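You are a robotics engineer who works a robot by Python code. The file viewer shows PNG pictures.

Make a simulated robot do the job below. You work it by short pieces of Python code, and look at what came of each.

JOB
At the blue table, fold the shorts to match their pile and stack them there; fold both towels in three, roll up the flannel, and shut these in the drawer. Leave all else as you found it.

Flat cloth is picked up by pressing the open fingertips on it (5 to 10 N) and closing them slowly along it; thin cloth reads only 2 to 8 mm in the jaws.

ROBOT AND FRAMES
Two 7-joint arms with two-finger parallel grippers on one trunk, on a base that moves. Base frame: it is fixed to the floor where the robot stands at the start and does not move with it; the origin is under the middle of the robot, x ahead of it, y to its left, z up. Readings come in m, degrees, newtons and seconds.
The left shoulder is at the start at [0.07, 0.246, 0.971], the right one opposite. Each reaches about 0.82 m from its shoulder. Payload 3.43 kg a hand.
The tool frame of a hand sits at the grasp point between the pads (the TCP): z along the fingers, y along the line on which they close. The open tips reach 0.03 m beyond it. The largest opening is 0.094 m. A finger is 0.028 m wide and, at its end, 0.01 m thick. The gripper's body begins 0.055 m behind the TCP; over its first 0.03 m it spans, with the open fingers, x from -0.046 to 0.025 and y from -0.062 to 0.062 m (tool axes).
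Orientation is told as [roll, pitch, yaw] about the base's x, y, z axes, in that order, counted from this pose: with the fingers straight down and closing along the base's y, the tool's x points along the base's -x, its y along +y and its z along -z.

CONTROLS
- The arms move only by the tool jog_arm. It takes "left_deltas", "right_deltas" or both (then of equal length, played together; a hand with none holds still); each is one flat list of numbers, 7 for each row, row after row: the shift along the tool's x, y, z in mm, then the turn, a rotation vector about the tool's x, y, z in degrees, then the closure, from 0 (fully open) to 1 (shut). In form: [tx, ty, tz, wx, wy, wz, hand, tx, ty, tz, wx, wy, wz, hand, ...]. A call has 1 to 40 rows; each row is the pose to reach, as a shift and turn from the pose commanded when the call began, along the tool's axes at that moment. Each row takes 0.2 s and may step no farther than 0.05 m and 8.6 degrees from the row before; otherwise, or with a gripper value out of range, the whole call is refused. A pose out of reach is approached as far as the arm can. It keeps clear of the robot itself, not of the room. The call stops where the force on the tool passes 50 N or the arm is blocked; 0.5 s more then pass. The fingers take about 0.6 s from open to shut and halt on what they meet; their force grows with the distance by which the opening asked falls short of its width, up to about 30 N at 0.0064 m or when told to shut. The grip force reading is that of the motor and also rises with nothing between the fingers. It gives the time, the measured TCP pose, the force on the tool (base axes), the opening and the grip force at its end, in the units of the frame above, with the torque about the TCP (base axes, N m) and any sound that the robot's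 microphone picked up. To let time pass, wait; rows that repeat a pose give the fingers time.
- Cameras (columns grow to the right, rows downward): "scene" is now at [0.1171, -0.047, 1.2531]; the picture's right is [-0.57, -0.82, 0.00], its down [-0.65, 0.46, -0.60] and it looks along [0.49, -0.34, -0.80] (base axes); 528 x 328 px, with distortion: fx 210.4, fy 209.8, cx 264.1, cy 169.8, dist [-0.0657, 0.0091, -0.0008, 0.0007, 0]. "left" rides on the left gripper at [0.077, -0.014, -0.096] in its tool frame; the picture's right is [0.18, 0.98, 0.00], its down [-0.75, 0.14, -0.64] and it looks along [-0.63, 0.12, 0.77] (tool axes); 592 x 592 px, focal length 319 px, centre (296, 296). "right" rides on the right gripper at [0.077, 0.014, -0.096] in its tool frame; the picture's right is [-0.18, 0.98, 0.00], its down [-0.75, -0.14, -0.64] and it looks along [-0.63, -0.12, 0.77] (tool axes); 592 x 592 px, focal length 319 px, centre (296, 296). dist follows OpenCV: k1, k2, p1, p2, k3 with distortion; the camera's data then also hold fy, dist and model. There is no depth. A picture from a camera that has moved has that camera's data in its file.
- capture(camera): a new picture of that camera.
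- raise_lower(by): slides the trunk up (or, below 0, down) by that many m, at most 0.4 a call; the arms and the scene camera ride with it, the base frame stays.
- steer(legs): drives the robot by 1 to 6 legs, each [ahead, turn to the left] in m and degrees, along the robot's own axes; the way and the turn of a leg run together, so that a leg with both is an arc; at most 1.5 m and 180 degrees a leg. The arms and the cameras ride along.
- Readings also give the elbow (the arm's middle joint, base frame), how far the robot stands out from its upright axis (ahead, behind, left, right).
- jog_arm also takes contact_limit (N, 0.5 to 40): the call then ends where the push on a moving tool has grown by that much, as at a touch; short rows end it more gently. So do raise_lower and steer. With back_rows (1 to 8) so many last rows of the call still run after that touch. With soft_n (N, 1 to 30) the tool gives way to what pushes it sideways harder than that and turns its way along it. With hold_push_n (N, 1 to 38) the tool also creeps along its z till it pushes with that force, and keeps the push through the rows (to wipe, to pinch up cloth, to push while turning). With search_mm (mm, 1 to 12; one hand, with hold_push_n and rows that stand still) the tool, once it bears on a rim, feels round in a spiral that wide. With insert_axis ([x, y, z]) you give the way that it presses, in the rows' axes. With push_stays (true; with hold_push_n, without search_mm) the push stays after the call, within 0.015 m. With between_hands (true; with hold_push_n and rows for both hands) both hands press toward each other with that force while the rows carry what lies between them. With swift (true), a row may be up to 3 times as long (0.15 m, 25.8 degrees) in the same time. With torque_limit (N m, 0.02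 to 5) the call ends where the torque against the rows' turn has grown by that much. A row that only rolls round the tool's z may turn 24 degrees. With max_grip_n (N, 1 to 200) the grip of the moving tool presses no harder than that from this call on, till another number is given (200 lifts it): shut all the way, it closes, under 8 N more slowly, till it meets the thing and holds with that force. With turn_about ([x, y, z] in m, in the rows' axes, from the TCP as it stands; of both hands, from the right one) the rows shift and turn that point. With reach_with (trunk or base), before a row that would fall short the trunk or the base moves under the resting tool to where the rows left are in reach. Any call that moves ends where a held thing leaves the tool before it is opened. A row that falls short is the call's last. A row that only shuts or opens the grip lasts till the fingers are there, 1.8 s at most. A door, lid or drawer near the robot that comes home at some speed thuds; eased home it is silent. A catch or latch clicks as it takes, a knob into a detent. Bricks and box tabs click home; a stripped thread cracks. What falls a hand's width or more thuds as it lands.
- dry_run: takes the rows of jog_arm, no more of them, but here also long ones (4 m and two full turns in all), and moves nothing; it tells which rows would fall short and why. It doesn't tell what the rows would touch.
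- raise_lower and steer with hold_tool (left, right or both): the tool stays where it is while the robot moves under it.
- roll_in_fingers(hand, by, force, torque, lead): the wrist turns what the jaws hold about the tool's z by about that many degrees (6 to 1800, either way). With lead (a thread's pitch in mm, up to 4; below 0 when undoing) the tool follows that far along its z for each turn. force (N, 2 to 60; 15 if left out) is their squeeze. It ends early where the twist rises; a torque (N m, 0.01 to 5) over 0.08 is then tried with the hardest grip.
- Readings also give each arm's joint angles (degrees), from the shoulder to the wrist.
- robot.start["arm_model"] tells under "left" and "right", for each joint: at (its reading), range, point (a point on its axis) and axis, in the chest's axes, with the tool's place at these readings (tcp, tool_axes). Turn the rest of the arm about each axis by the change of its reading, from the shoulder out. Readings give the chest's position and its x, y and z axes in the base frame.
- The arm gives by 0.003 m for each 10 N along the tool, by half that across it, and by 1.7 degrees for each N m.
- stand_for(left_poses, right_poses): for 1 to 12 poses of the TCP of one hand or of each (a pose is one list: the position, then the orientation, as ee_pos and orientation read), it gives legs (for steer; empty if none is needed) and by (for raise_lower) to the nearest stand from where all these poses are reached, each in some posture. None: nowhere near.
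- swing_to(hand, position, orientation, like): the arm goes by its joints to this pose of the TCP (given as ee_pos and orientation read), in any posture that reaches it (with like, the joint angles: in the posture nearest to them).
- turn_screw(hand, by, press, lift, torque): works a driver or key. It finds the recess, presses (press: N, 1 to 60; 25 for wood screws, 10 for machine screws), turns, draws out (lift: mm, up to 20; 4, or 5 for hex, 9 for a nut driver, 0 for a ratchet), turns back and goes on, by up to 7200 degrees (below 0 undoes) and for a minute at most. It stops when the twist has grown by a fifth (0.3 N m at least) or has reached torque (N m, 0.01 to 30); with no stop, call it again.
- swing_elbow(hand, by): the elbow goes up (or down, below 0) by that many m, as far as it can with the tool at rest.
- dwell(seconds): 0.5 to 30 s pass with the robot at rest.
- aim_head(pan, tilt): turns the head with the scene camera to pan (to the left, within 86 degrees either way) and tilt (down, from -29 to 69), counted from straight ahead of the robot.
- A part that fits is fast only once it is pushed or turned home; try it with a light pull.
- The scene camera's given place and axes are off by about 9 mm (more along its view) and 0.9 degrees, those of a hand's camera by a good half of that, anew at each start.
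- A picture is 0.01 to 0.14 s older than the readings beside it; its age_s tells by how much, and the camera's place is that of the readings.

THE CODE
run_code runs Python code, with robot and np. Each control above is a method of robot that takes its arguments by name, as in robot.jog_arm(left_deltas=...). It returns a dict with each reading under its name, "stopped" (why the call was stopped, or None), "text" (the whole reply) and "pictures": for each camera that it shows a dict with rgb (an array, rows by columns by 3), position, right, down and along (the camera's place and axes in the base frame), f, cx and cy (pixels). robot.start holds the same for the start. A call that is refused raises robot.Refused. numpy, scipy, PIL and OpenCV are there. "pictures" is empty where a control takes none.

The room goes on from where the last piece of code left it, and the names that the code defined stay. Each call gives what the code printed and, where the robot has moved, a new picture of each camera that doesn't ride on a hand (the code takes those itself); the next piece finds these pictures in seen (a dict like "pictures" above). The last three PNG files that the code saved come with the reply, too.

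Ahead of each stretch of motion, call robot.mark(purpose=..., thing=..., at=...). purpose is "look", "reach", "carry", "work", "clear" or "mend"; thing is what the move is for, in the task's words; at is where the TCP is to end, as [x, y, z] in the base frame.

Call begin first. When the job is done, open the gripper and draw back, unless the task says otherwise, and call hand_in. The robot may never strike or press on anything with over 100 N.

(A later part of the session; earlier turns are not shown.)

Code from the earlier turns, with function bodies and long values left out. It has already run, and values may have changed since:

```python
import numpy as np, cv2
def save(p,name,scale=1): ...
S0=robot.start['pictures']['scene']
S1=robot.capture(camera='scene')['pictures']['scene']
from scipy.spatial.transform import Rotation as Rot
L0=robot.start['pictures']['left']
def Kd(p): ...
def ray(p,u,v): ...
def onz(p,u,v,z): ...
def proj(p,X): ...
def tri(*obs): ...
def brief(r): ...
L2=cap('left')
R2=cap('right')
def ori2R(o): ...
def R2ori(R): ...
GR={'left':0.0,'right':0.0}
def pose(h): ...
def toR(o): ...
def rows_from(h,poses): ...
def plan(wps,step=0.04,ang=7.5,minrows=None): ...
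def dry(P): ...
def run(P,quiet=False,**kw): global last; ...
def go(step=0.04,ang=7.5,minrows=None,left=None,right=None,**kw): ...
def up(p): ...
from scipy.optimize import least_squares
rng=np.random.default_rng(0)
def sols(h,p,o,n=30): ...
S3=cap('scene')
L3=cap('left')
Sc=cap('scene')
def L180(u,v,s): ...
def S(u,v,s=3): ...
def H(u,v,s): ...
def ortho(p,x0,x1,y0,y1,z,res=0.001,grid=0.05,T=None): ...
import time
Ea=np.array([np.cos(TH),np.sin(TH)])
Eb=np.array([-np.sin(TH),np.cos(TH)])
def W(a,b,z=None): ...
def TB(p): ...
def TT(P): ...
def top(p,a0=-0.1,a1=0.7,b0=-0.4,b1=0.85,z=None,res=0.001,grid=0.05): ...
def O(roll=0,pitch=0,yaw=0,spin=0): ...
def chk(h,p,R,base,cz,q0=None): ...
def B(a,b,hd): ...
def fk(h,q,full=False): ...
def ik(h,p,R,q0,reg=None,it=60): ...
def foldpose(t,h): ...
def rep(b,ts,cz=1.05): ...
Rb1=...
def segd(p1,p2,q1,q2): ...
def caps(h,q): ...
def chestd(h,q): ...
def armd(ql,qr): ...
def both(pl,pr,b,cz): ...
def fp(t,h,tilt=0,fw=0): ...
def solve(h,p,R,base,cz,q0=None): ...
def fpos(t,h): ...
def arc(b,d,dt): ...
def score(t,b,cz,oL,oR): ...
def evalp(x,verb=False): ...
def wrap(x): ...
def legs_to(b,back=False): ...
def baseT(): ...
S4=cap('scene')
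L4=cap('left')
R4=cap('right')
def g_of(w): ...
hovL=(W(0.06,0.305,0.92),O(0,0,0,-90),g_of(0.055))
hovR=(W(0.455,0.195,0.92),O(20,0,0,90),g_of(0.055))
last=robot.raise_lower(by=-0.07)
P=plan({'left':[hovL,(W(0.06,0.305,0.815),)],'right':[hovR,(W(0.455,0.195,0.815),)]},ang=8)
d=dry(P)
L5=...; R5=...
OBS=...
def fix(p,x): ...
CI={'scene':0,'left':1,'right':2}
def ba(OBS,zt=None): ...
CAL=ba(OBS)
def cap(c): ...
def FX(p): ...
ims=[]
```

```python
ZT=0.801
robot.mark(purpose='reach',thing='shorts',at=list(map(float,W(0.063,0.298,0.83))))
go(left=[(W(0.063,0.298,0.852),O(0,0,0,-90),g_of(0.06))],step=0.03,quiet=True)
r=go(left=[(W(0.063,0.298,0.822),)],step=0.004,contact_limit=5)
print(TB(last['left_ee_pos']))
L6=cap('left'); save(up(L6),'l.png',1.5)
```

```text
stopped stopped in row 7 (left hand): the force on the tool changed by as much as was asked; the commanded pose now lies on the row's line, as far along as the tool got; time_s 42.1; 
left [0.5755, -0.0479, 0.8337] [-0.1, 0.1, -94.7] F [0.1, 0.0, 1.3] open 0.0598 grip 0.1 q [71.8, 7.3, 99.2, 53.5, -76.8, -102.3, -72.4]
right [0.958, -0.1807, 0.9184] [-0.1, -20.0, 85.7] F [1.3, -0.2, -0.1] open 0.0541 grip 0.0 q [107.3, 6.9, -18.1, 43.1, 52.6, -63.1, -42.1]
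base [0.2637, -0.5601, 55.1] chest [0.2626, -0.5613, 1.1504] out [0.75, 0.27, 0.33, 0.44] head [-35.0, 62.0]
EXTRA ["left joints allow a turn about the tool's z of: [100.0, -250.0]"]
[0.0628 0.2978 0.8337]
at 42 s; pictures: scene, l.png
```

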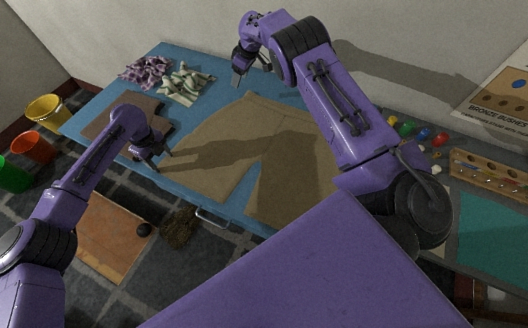

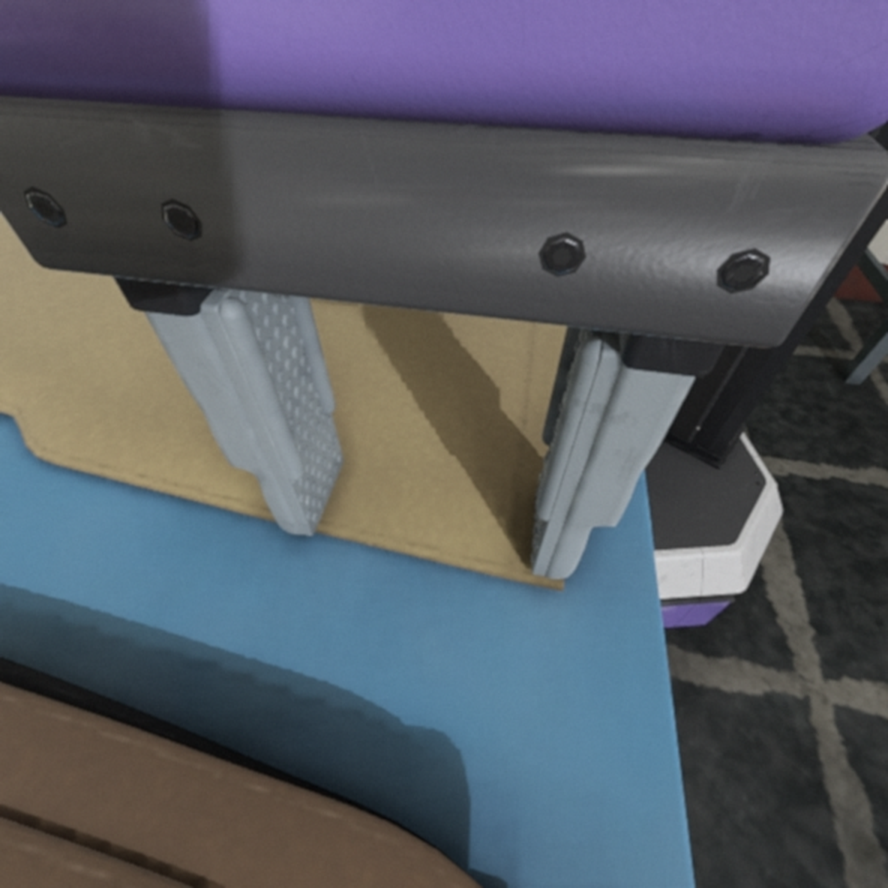

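```python
def pinch(h,shift=(0,0,0),n=8,push=7,**kw):
    p,R=pose(h); g0=GR[h]; sh=np.array(shift,float)
    rows=[(p,R,g0)]*2+[(p+sh*k/n,R,g0+(1-g0)*k/n) for k in range(1,n+1)]+[(p+sh,R,1.0)]*2
    return run({h:rows},hold_push_n=push,**kw)
A3=np.r_[Ea,0]; B3=np.r_[Eb,0]; Z3=np.array([0,0,1.])
r=pinch('left',0.02*A3)
print(TB(last['left_ee_pos']))
L6=cap('left'); save(up(L6),'l.png',1.5)
```

```text
stopped None; time_s 44.6; 
left [0.5944, -0.049, 0.8332] [0.0, 0.1, -94.7] F [-2.4, -0.5, 6.6] open 0.0044 grip 30.0 q [72.8, 1.6, 98.9, 44.8, -77.0, -100.7, -75.9]
right [0.9575, -0.1811, 0.9192] [-0.1, -20.1, 85.7] F [1.3, -0.2, 0.0] open 0.0541 grip 0.1 q [107.3, 6.9, -18.1, 43.1, 52.6, -63.1, -42.2]
base [0.2637, -0.5601, 55.1] chest [0.262, -0.562, 1.1505] out [0.75, 0.27, 0.31, 0.44] head [-35.0, 62.0]
EXTRA ['left_mean force: [-2.3, 0.03, 7.23]', 'right_mean force: [1.35, 0.09, -0.07]', "left joints allow a turn about the tool's z of: [90.0, -250.0]"]
[0.0818 0.2982 0.8332]
at 45 s; pictures: scene, l.png
```

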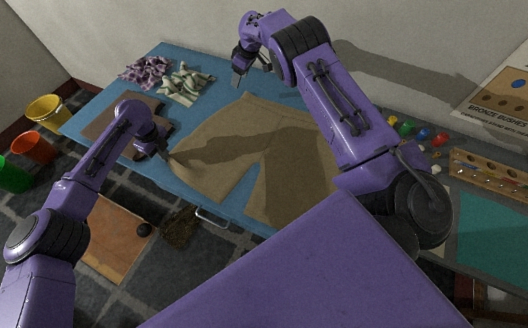

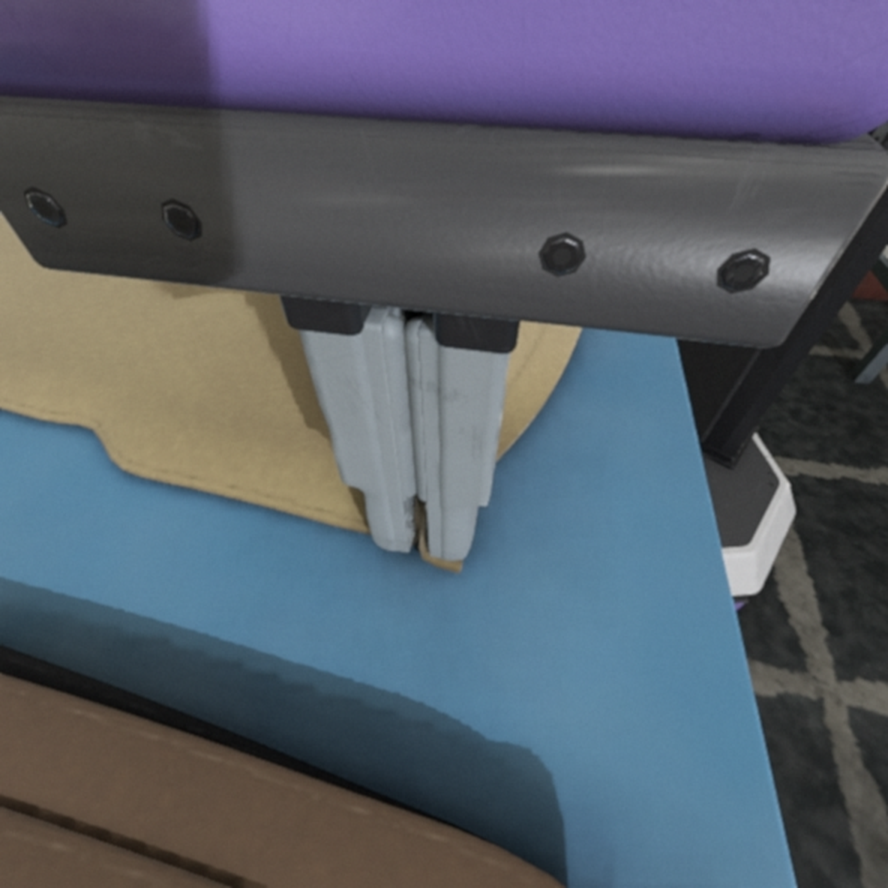

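```python
for tl in (8,12,16,20):
    P=plan({'right':[(W(0.46,0.183,0.856),O(tl,0,0,90),g_of(0.06)),(W(0.46,0.183,0.825),)]}); d=dry(P)
    if 'short' not in d['text']: break
tl=min(20,tl+3); print(tl)
robot.mark(purpose='reach',thing='shorts',at=list(map(float,W(0.46,0.183,0.835))))
go(right=[(W(0.46,0.183,0.858),O(tl,0,0,90),g_of(0.06))],step=0.03,quiet=True)
r=go(right=[(W(0.46,0.183,0.825),)],step=0.004,contact_limit=5)
print(TB(last['right_ee_pos']))
R6=cap('right'); save(up(R6),'r.png',1.5)
```

```text
DRY 3 rows: right hand would fall short: row 2, 3 (row 2: the arm is stretched; short by 0.011 m and 2.0 degrees; the last pose is in reach with the trunk moved by -0.1 m; with reach_with the robot looks for a place from which the rows are in reach)
DRY 3 rows: right hand would fall short: row 3 (row 3: the arm is stretched; short by 0.011 m and 0.0 degrees; the last pose is in reach with the trunk moved by -0.05 m; with reach_with the robot looks for a place from which the rows are in reach)
DRY 3 rows: every row is in reach
19
stopped stopped in row 9 (right hand): the force on the tool changed by as much as was asked; the commanded pose now lies on the row's line, as far along as the tool got; time_s 49.0; 
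left [0.595, -0.0489, 0.8336] [0.1, 0.1, -94.7] F [-0.5, -0.4, 1.7] open 0.0044 grip 29.7 q [72.9, 1.6, 98.8, 44.9, -76.9, -100.6, -75.8]
right [0.9637, -0.1929, 0.8354] [0.3, -19.2, 85.6] F [0.7, 0.0, 2.7] open 0.0605 grip 0.3 q [94.6, 10.0, -15.5, 33.4, 51.6, -60.1, -43.9]
base [0.2637, -0.5601, 55.1] chest [0.262, -0.5617, 1.1503] out [0.74, 0.27, 0.31, 0.45] head [-35.0, 62.0]
EXTRA ["right joints allow a turn about the tool's z of: [220.0, -130.0]"]
[0.461  0.183  0.8354]
at 49 s; pictures: scene, r.png
```

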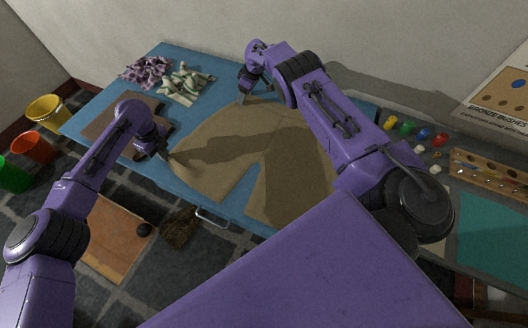

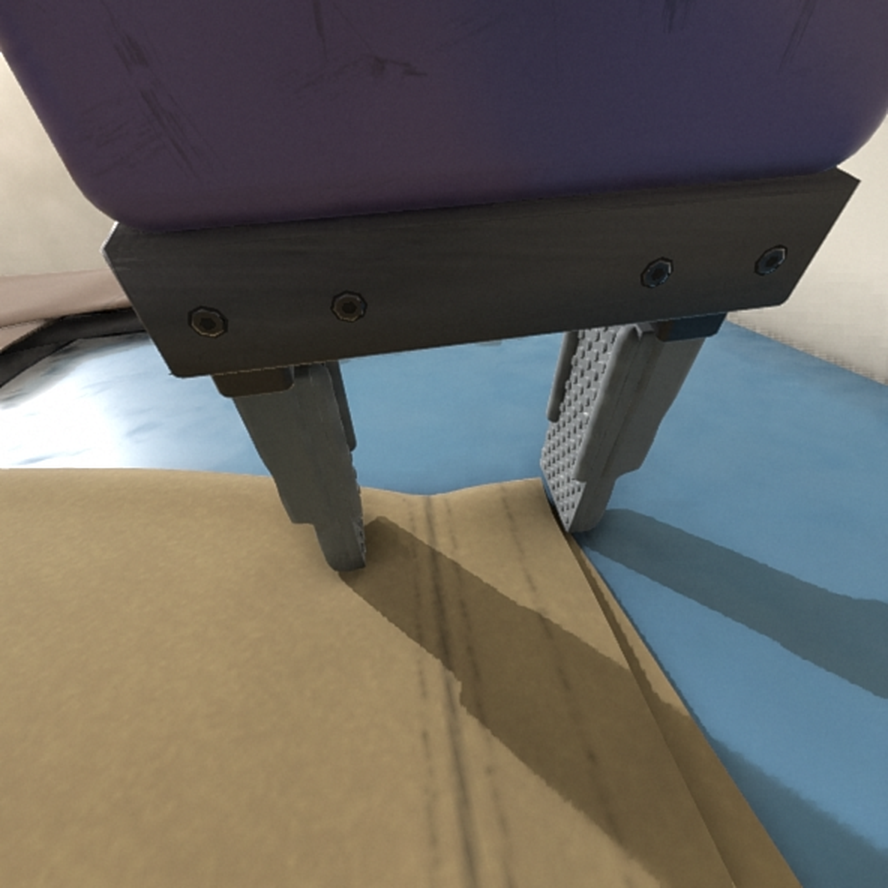

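```python
go(right=[(W(0.459,0.183,0.858),),(W(0.446,0.184,0.856),)],quiet=True)
go(right=[(W(0.446,0.184,0.825),)],step=0.004,contact_limit=5,quiet=True); print(TB(last['right_ee_pos']))
R6=cap('right')
r=pinch('right',-0.025*A3)
print(TB(last['right_ee_pos']))
R7=cap('right'); save(np.hstack([up(R6),up(R7)]),'r.png',1.4)
```

```text
[0.4458 0.1843 0.8359]
stopped None; time_s 54.9; 
left [0.5947, -0.0494, 0.8342] [0.1, 0.1, -94.7] F [0.0, 0.2, 0.4] open 0.0044 grip 29.7 q [72.9, 1.8, 98.7, 45.3, -76.8, -100.6, -75.6]
right [0.9248, -0.1873, 0.8354] [-0.1, -19.1, 85.7] F [2.4, -1.0, 4.7] open 0.0092 grip 29.8 q [103.2, 5.3, -14.3, 50.6, 49.8, -50.1, -49.3]
base [0.2637, -0.5601, 55.1] chest [0.2621, -0.5618, 1.1504] out [0.71, 0.27, 0.31, 0.42] head [-35.0, 62.0]
EXTRA ['left_mean force: [-0.03, 0.0, 0.29]', 'right_mean force: [3.27, -0.67, 6.38]', "right joints allow a turn about the tool's z of: [220.0, -160.0]"]
[0.4218 0.1856 0.8354]
at 55 s; pictures: scene, r.png
```

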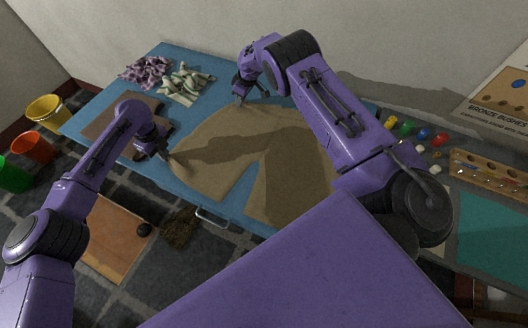

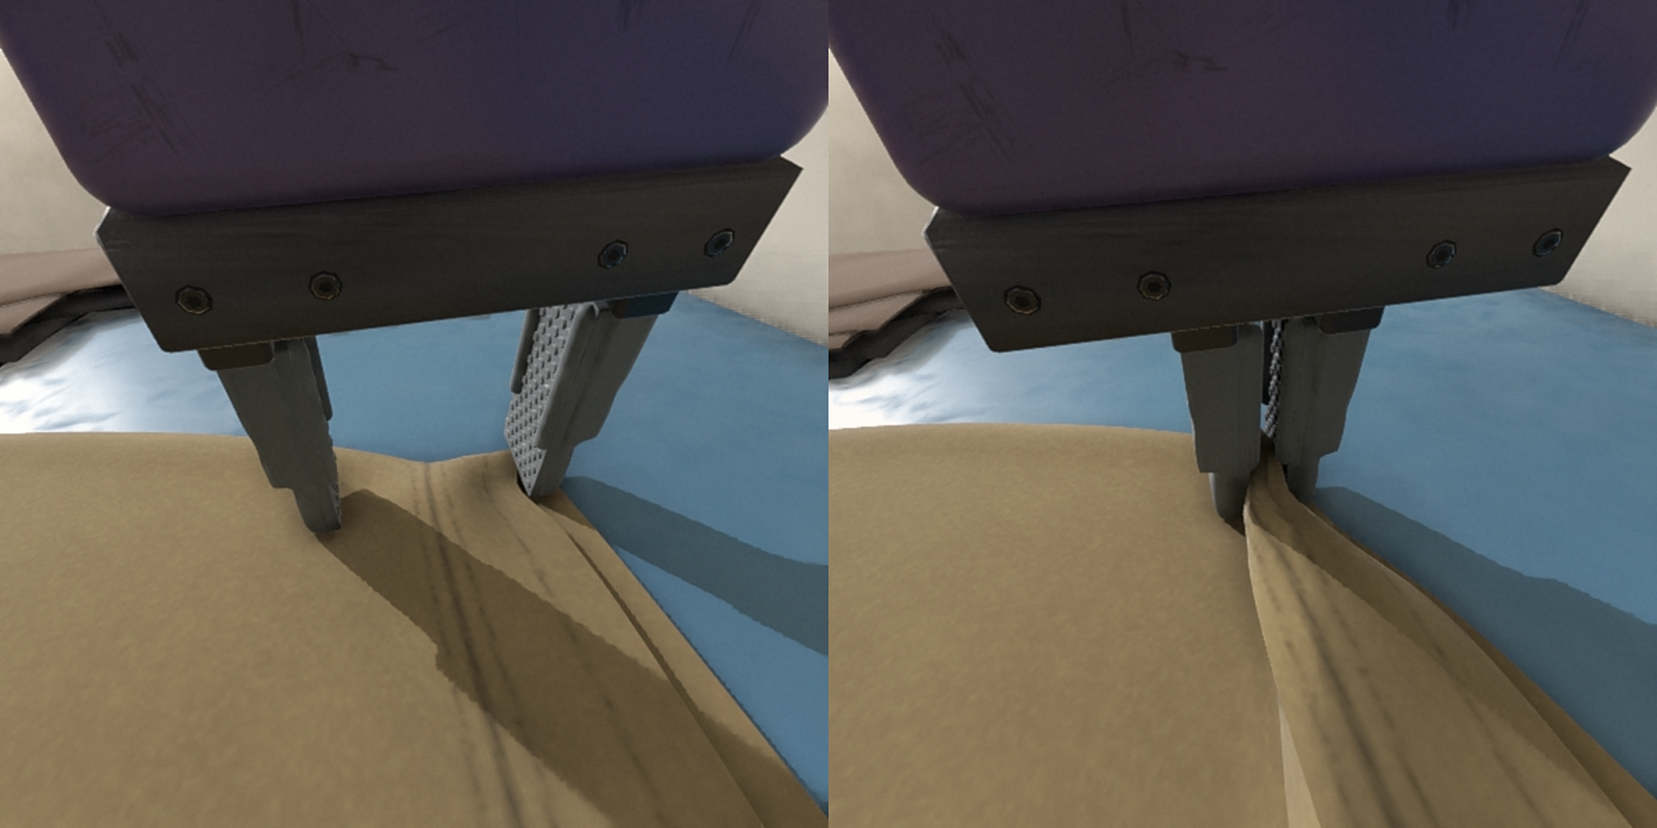

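```python
def fpos(t,h):
    a,hw,hh=(0.087,0.298,0.21) if h=='left' else (0.425,0.186,0.14)
    return W(a,hw*(1-2*t),0.84+hh*np.sin(np.pi*t))
QN2={h:np.array(last[h+'_joint angles']) for h in('left','right')}
b1=tuple(baseT())
def evalp(x,verb=False):
    b2=arc(b1,x[0],x[1]); ts=x[2]; cz=1.15; out=[]
    for t,b,oL,oR in [(ts,b1,(x[3],0),(30,-8)),(ts,b2,(x[3],0),(30,-8)),((1+ts)/2,b2,(x[3]/2+10,0),(30,-8)),(1,b2,(25,0),(28,-8))]:
        s,ql,qr=score(t,b,cz,oL,oR); out.append(s)
        if verb: print(round(t,2),np.round(b,2),round(s,3),ql.round(0),qr.round(0))
    return min(out)
x=np.array([-0.17,-16,0.55,-10]); lo=np.array([-0.35,-60,0.3,-20]); hi=np.array([0.1,10,0.8,15])
best=evalp(x); t0=time.time(); sg=(hi-lo)*0.08
while time.time()-t0<15:
    y=np.clip(x+sg*rng.normal(size=4)*rng.choice([0.3,1]),lo,hi); s=evalp(y)
    if s>best: x,best=y,s
print(x,best); evalp(x,True)
def seg(t0,t1,oL0,oL1,oR0,oR1,n):
    P={'left':[],'right':[]}
    for k in range(1,n+1):
        u=k/n; t=t0+(t1-t0)*u
        oL=np.array(oL0)*(1-u)+np.array(oL1)*u; oR=np.array(oR0)*(1-u)+np.array(oR1)*u
        P['left'].append((fpos(t,'left'),O(oL[0],oL[1],0,-90),1.0)); P['right'].append((fpos(t,'right'),O(oR[0],oR[1],0,90),1.0))
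    return P
d=dry(seg(0,x[2],(0,0),(x[3],0),(19,0),(30,-8),18))
```

```text
[ -0.0577 -39.6905   0.5219  -9.5778] 0.06400612959267754
0.52 [-0.21 -0.24 59.5 ] 0.132 [  93.   -3.  101.   90.  -39. -117.  -16.] [155.  22. -24. 109.  47. -28. -93.]
0.52 [-0.25 -0.27 19.81] 0.1 [  94.   51.  101.  119.  -37. -115.   -2.] [ 95. -17.  -3.  11.  46. -72. -43.]
0.76 [-0.25 -0.27 19.81] 0.065 [  96.   19.   89.  114.  -48. -114.   22.] [114. -10.   3.  54.  49. -50. -71.]
1 [-0.25 -0.27 19.81] 0.064 [  66.  -20.   83.   77.  -59. -145.   46.] [109.  -0.   3.  63.  48. -40. -90.]
DRY 18 rows: every row is in reach
at 55 s; pictures: scene
```

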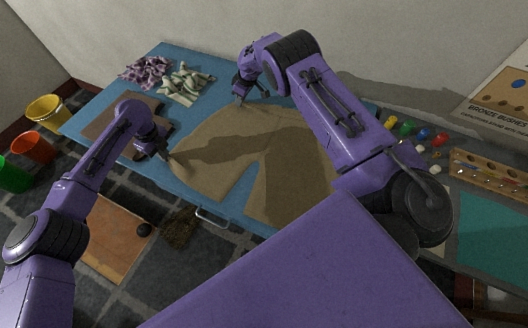

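```python
robot.mark(purpose='work',thing='shorts',at=list(map(float,fpos(1,'left'))))
TS=0.58
P=seg(0,TS,(0,0),(-8,0),(19,0),(30,-8),22); d=dry(P)
if 'short' not in d['text']:
    run(P)
    S6=cap('scene'); L7=cap('left'); R7=cap('right'); save(S6,'s.png',3); save(np.hstack([up(L7),up(R7)]),'h.png',1.4)
```

```text
DRY 22 rows: every row is in reach
stopped None; time_s 60.6; 
left [0.5744, -0.3933, 1.0425] [-0.1, -8.1, -94.3] F [1.2, -0.4, -0.8] open 0.0044 grip 30.0 q [96.3, -6.1, 98.0, 90.4, -40.3, -112.7, -14.6]
right [0.9102, -0.4025, 0.9737] [-8.8, -29.4, 89.8] F [0.5, -1.0, 0.0] open 0.0088 grip 30.2 q [157.6, 24.4, -26.0, 110.8, 44.0, -26.5, -93.7]
base [0.2637, -0.5601, 55.1] chest [0.2629, -0.5613, 1.1502] out [0.53, 0.27, 0.31, 0.53] head [-35.0, 62.0]
EXTRA ["left joints allow a turn about the tool's z of: [190.0, -200.0]", "right joints allow a turn about the tool's z of: [280.0, -140.0]"]
at 61 s; pictures: scene, s.png, h.png
```

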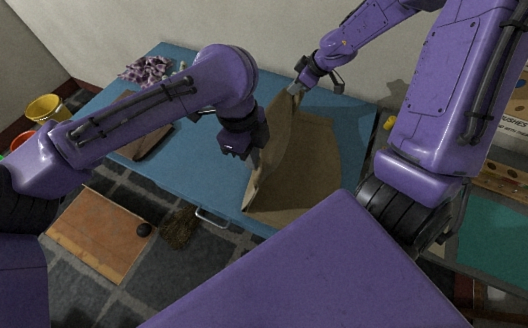

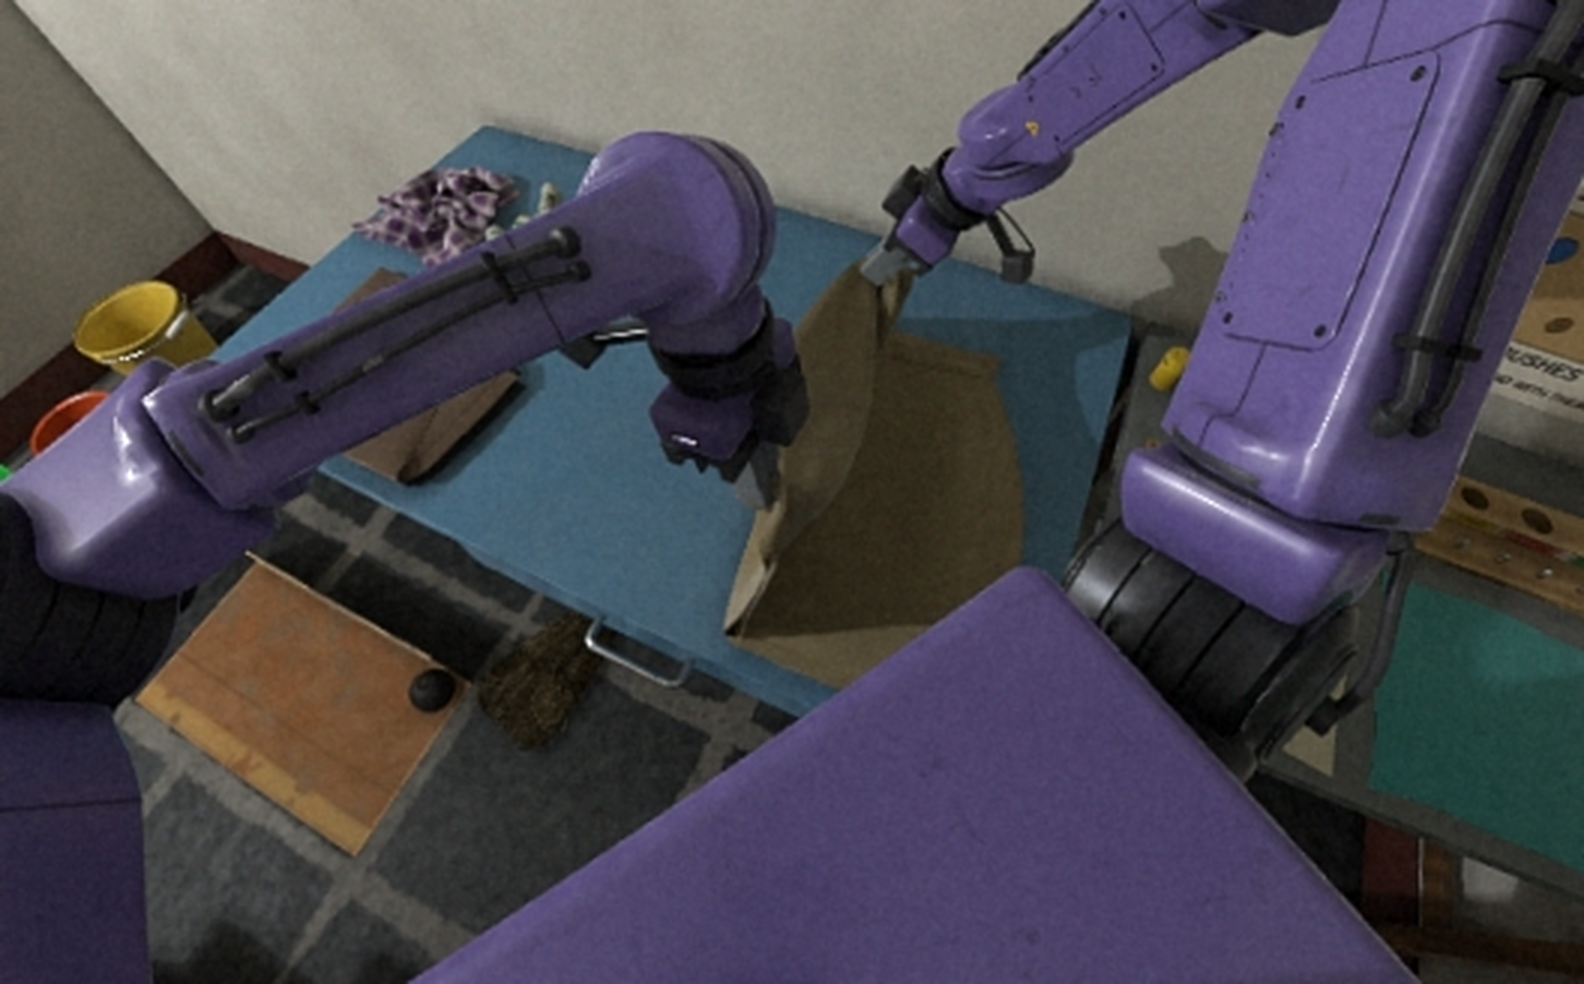

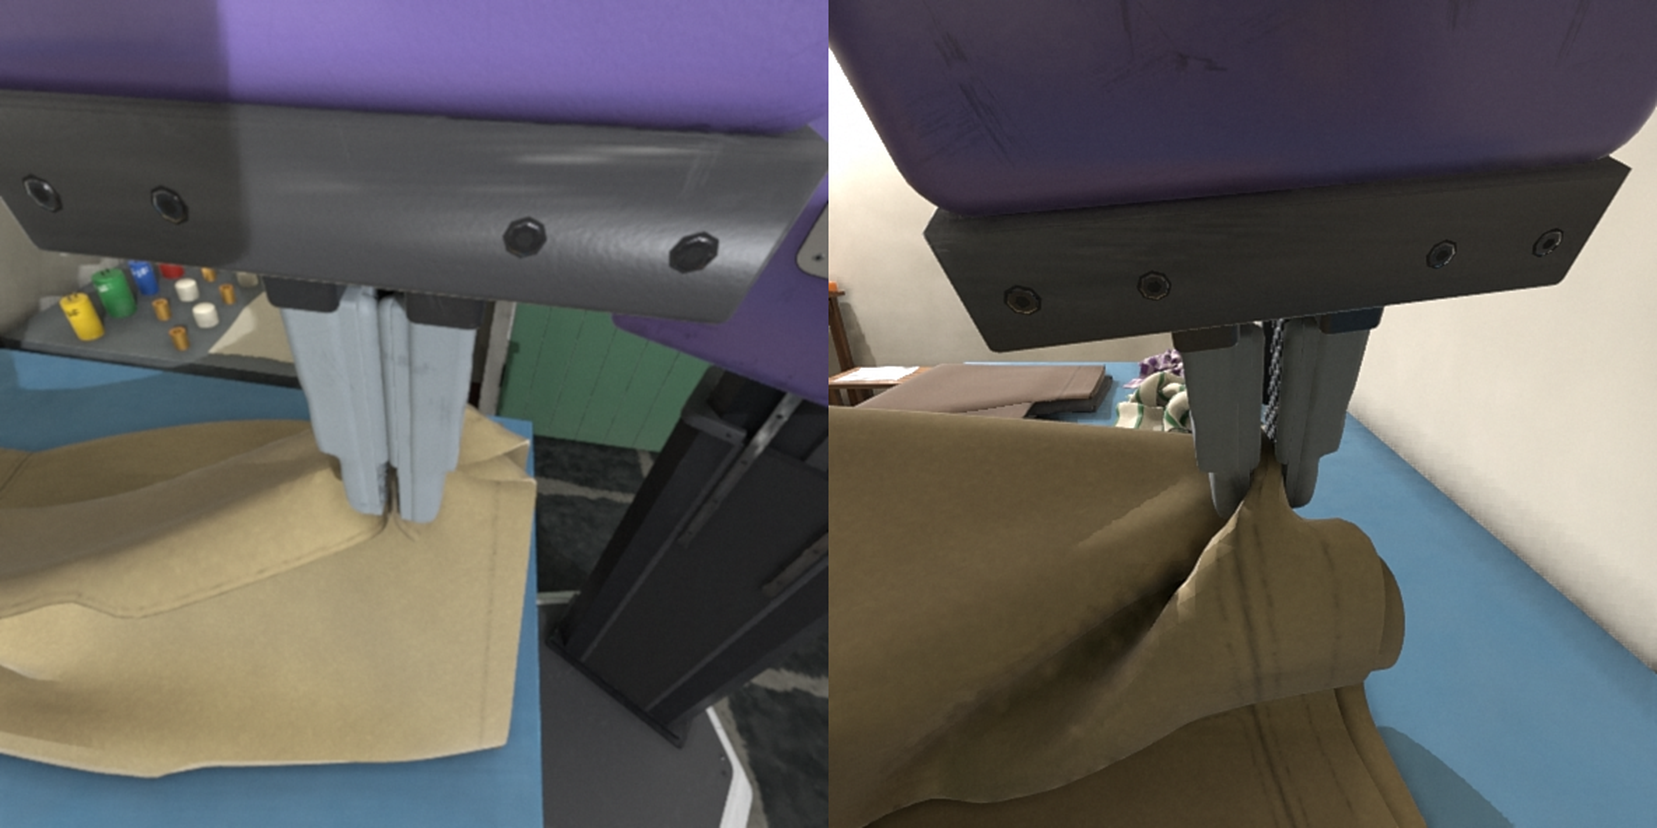

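```python
last=robot.steer(legs=[[-0.075,-37.0]],hold_tool='both'); brief(last); print(baseT())
print(TB(last['left_ee_pos']),TB(last['right_ee_pos']))
for rl,rr in ((50,40),(40,40),(30,35)):
    P=seg(TS,1,(-8,0),(rl,0),(30,-8),(rr,-5),14); d=dry(P)
```

```text
stopped None; time_s 66.8; 
left [0.5731, -0.3903, 1.0423] [0.0, -8.1, -94.1] F [0.5, -0.6, -0.2] open 0.0044 grip 30.0 q [96.9, 42.0, 96.0, 114.0, -39.6, -111.3, -3.2]
right [0.9091, -0.3965, 0.9736] [-9.0, -29.5, 90.5] F [1.8, -0.8, -0.4] open 0.0088 grip 30.1 q [100.8, -13.0, 1.3, 22.0, 43.1, -66.6, -47.8]
base [0.2024, -0.6072, 18.5] chest [0.2043, -0.6053, 1.1509] out [0.77, 0.27, 0.48, 0.31] head [-35.0, 62.0]
[-0.2663 -0.2885 22.9   ]
[ 0.0867 -0.0438  1.0423] [ 0.4222 -0.0242  0.9736]
DRY 14 rows: left hand would fall short: row 12, 13, 14 (row 12: the arm would meet the robot's body; short by 0.012 m and 2.0 degrees; no clear posture reaches the last pose from here; it does with the tool turned by [-22.0, -12.0, -16.0] degrees about the base axes; with reach_with the robot looks for a place from which the rows are in reach)
DRY 14 rows: left hand would fall short: row 13, 14 (row 13: the arm would meet the robot's body; short by 0.018 m and 2.0 degrees; no clear posture reaches the last pose from here; it does with the tool turned by [-22.0, -15.0, -14.0] degrees about the base axes; with reach_with the robot looks for a place from which the rows are in reach)
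DRY 14 rows: left hand would fall short: row 14 (row 14: the arm would meet the robot's body; short by 0.02 m and 2.0 degrees; no clear posture reaches the last pose from here; it does with the tool turned by [-11.0, -8.0, -5.0] degrees about the base axes; with reach_with the robot looks for a place from which the rows are in reach)
at 67 s; pictures: scene
```

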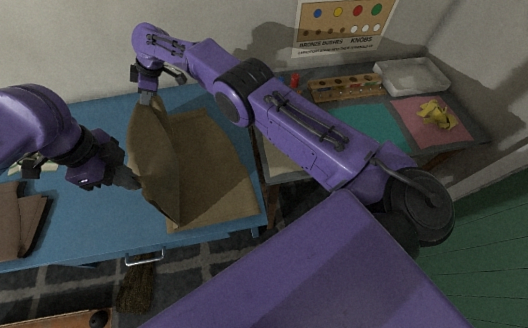

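```python
P=seg(TS,0.93,(-8,0),(25,0),(30,-8),(42,-5),12); d=dry(P)
if 'short' not in d['text']:
    run(P)
    S6=cap('scene'); L7=cap('left'); R7=cap('right'); save(S6,'s.png',3); save(np.hstack([up(L7),up(R7)]),'h.png',1.4)
```

```text
DRY 12 rows: every row is in reach
stopped None; time_s 69.9; 
left [0.5571, -0.6018, 0.8857] [0.2, 25.3, -94.3] F [0.2, 0.7, -1.6] open 0.0044 grip 30.3 q [96.5, -17.9, 70.9, 86.0, -48.5, -115.6, 27.6]
right [0.9013, -0.5324, 0.8704] [-6.8, -41.9, 90.2] F [0.4, -1.0, 0.0] open 0.0088 grip 30.2 q [107.0, 11.5, 14.9, 60.1, 48.7, -43.9, -94.7]
base [0.2024, -0.6072, 18.5] chest [0.2044, -0.6055, 1.1502] out [0.72, 0.27, 0.31, 0.36] head [-35.0, 62.0]
EXTRA ["left joints allow a turn about the tool's z of: [230.0, -60.0]", "right joints allow a turn about the tool's z of: [270.0, -120.0]"]
at 70 s; pictures: scene, s.png, h.png
```

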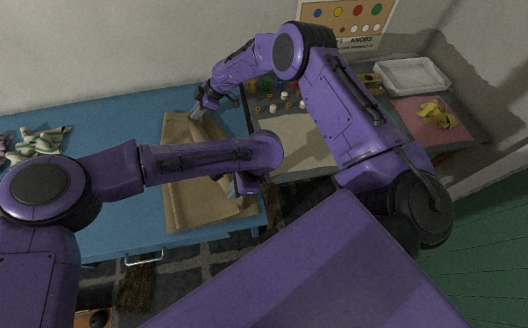

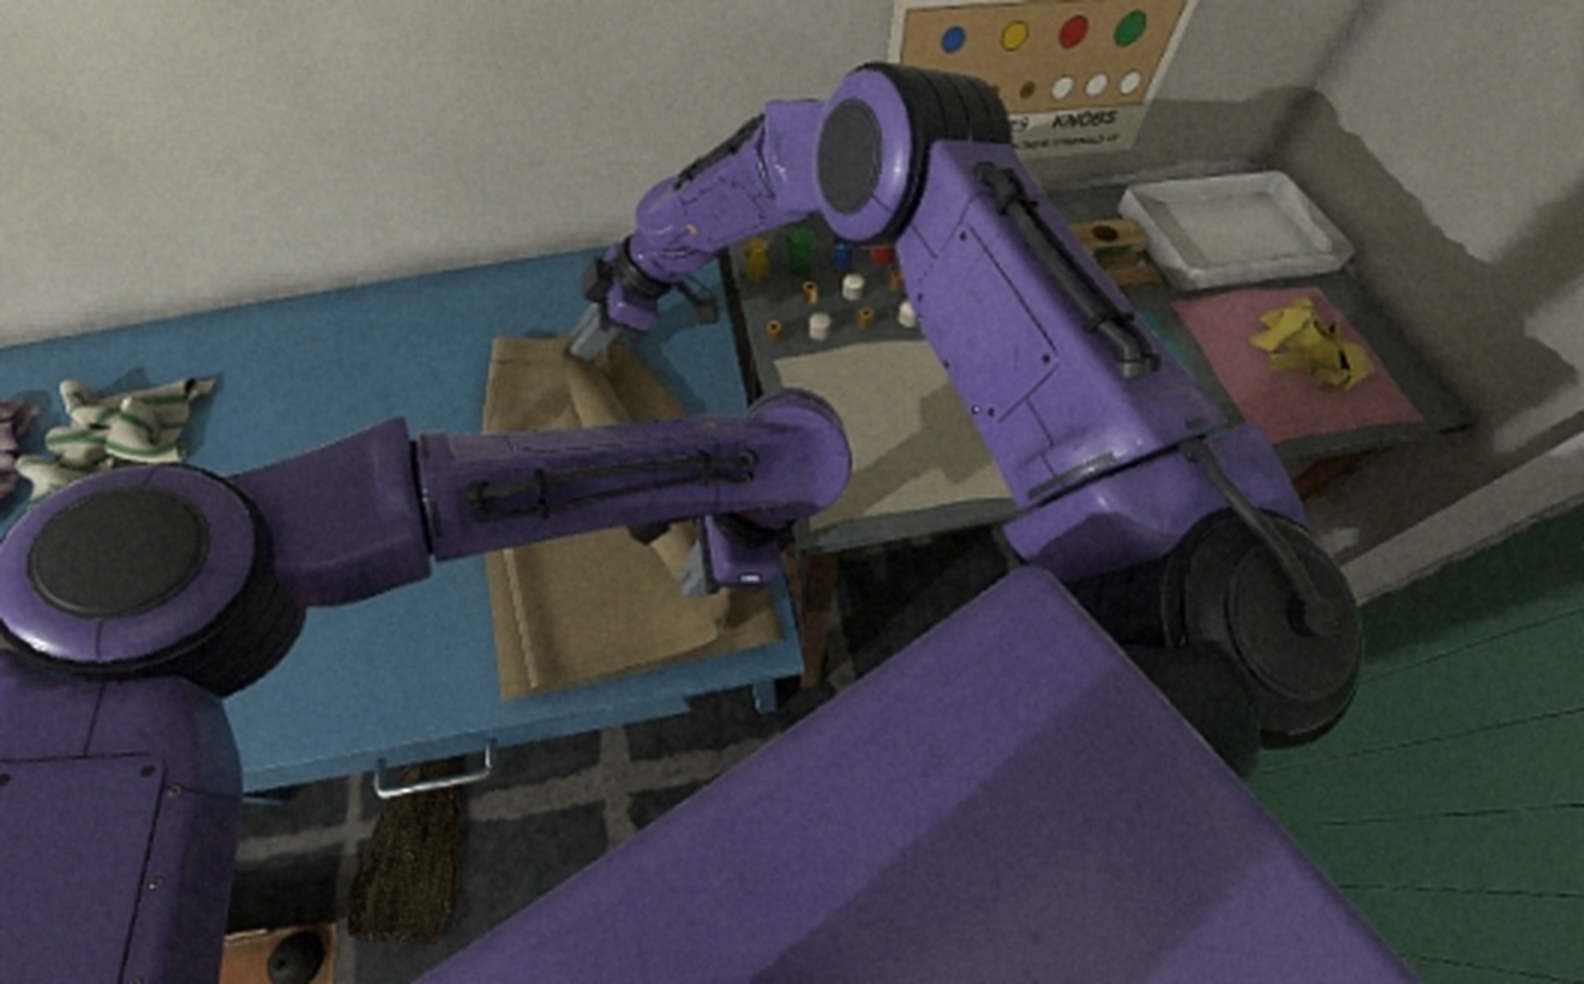

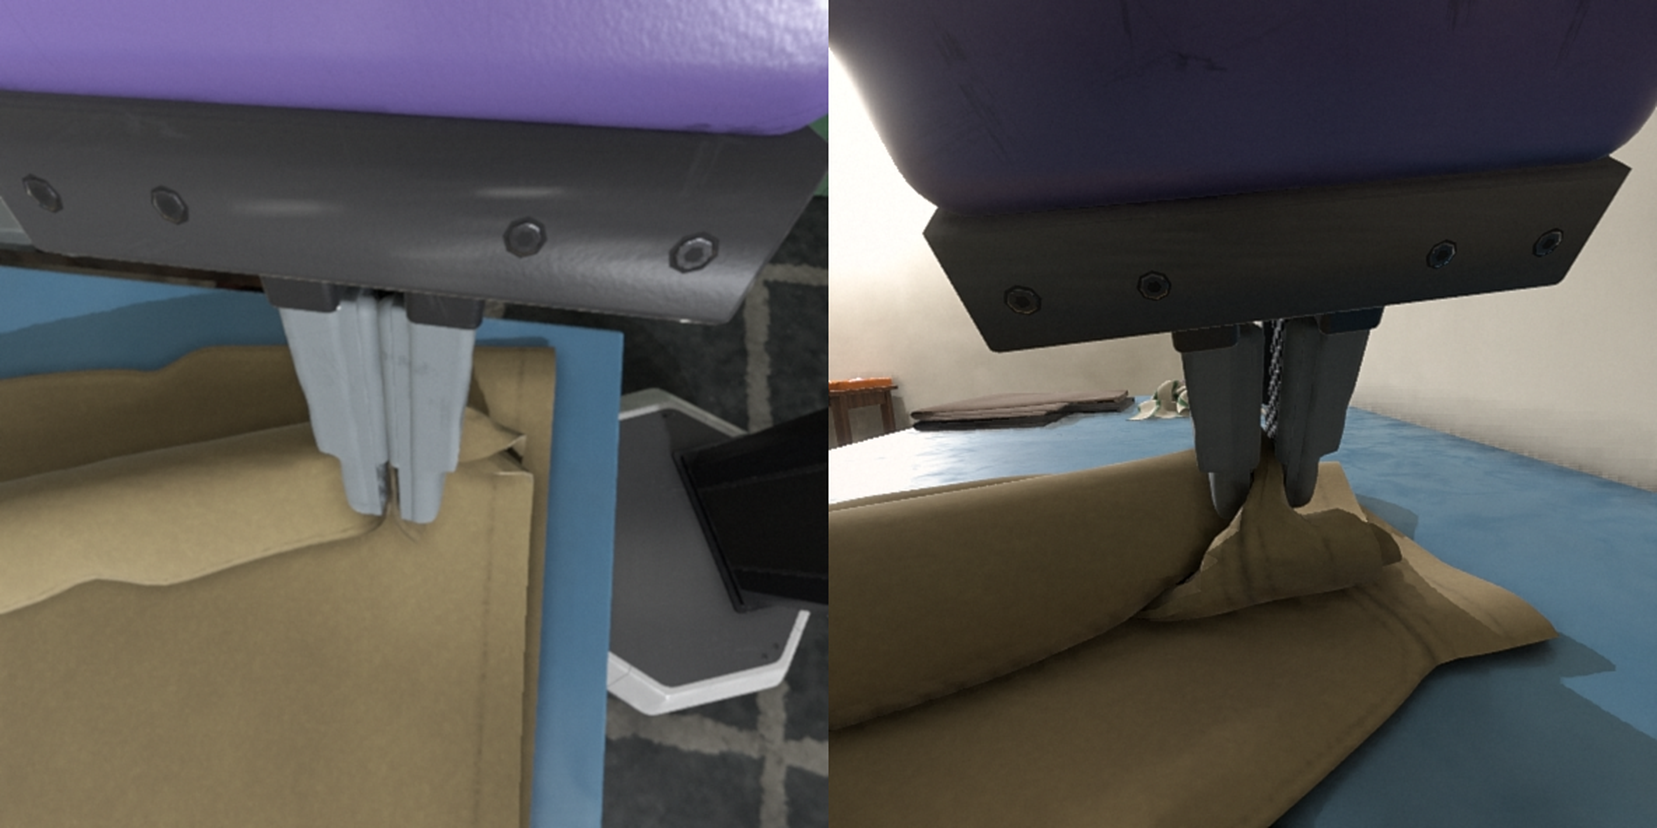

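```python
a=top(S6,-0.05,0.6,-0.4,0.1,z=0.808,res=0.0008); b=top(L7,-0.05,0.6,-0.4,0.1,z=0.808,res=0.0008)
save(np.hstack([a,b]),'t.png')
print(TB(onz(R7,*H(1557-829,635,1.4),0.808)),TB(onz(R7,*H(1437-829,663,1.4),0.805)),TB(onz(R7,*H(1338-829,462,1.4),0.815)))
```

```text
[ 0.5063 -0.181   0.808 ] [ 0.469 -0.182  0.805] [0.5065 0.0045 0.815 ]
at 70 s; pictures: t.png
```

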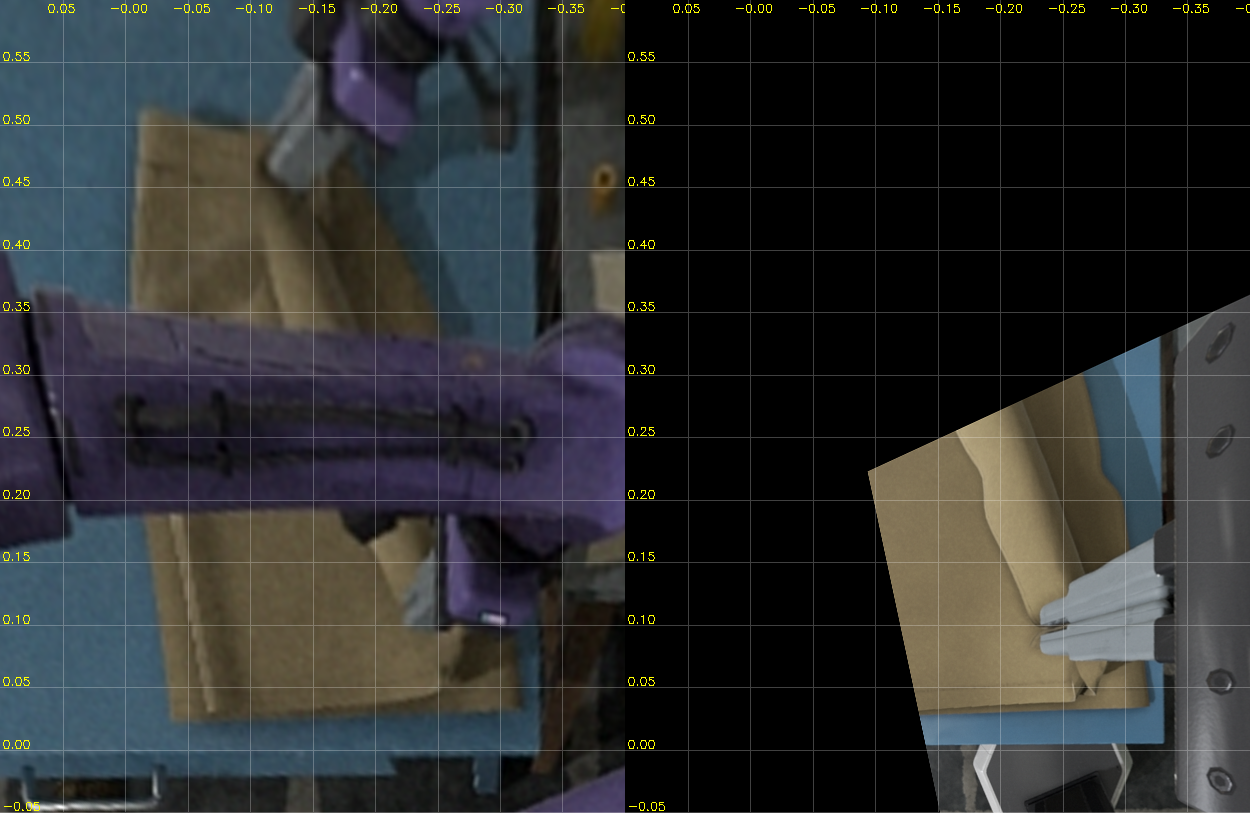

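```python
P=plan({'left':[(W(0.08,-0.283,0.85),O(22,0,0,-90)),(W(0.07,-0.288,0.85),None,g_of(0.05)),(W(0.07,-0.285,0.88),O(15,0,0,-90)),(W(0.09,-0.1,1.0),O(0,0,0,-70))],
        'right':[(W(0.435,-0.185,0.858),O(44,-3,0,90)),(W(0.447,-0.19,0.858),None,g_of(0.05)),(W(0.447,-0.215,0.89),),(W(0.42,-0.3,1.02),O(25,-8,0,90))]},step=0.03,minrows=[4,4,2,1])
d=dry(P)
if 'short' not in d['text']:
    robot.mark(purpose='clear',thing='shorts',at=list(map(float,W(0.09,-0.1,1.0))))
    run(P)
    S6=cap('scene'); L7=cap('left'); R7=cap('right'); save(S6,'s.png',3); save(np.hstack([up(L7),up(R7)]),'h.png',1.4)
```

```text
DRY 18 rows: every row is in reach
stopped None; time_s 74.4; 
left [0.5717, -0.4463, 0.9994] [-0.2, -0.4, -74.5] F [-0.6, -0.3, -0.2] open 0.05 grip 0.0 q [101.6, 29.5, 85.4, 113.4, -47.0, -104.9, 23.2]
right [0.8854, -0.6709, 1.0207] [-8.9, -24.8, 89.3] F [1.0, -1.2, -0.4] open 0.0496 grip 0.0 q [139.6, 11.1, -4.5, 81.5, 38.7, -54.6, -80.6]
base [0.2023, -0.6072, 18.5] chest [0.204, -0.6054, 1.1501] out [0.67, 0.27, 0.42, 0.4] head [-35.0, 62.0]
EXTRA ["left joints allow a turn about the tool's z of: [230.0, -220.0]", "right joints allow a turn about the tool's z of: [260.0, -140.0]"]
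at 74 s; pictures: scene, s.png, h.png
```

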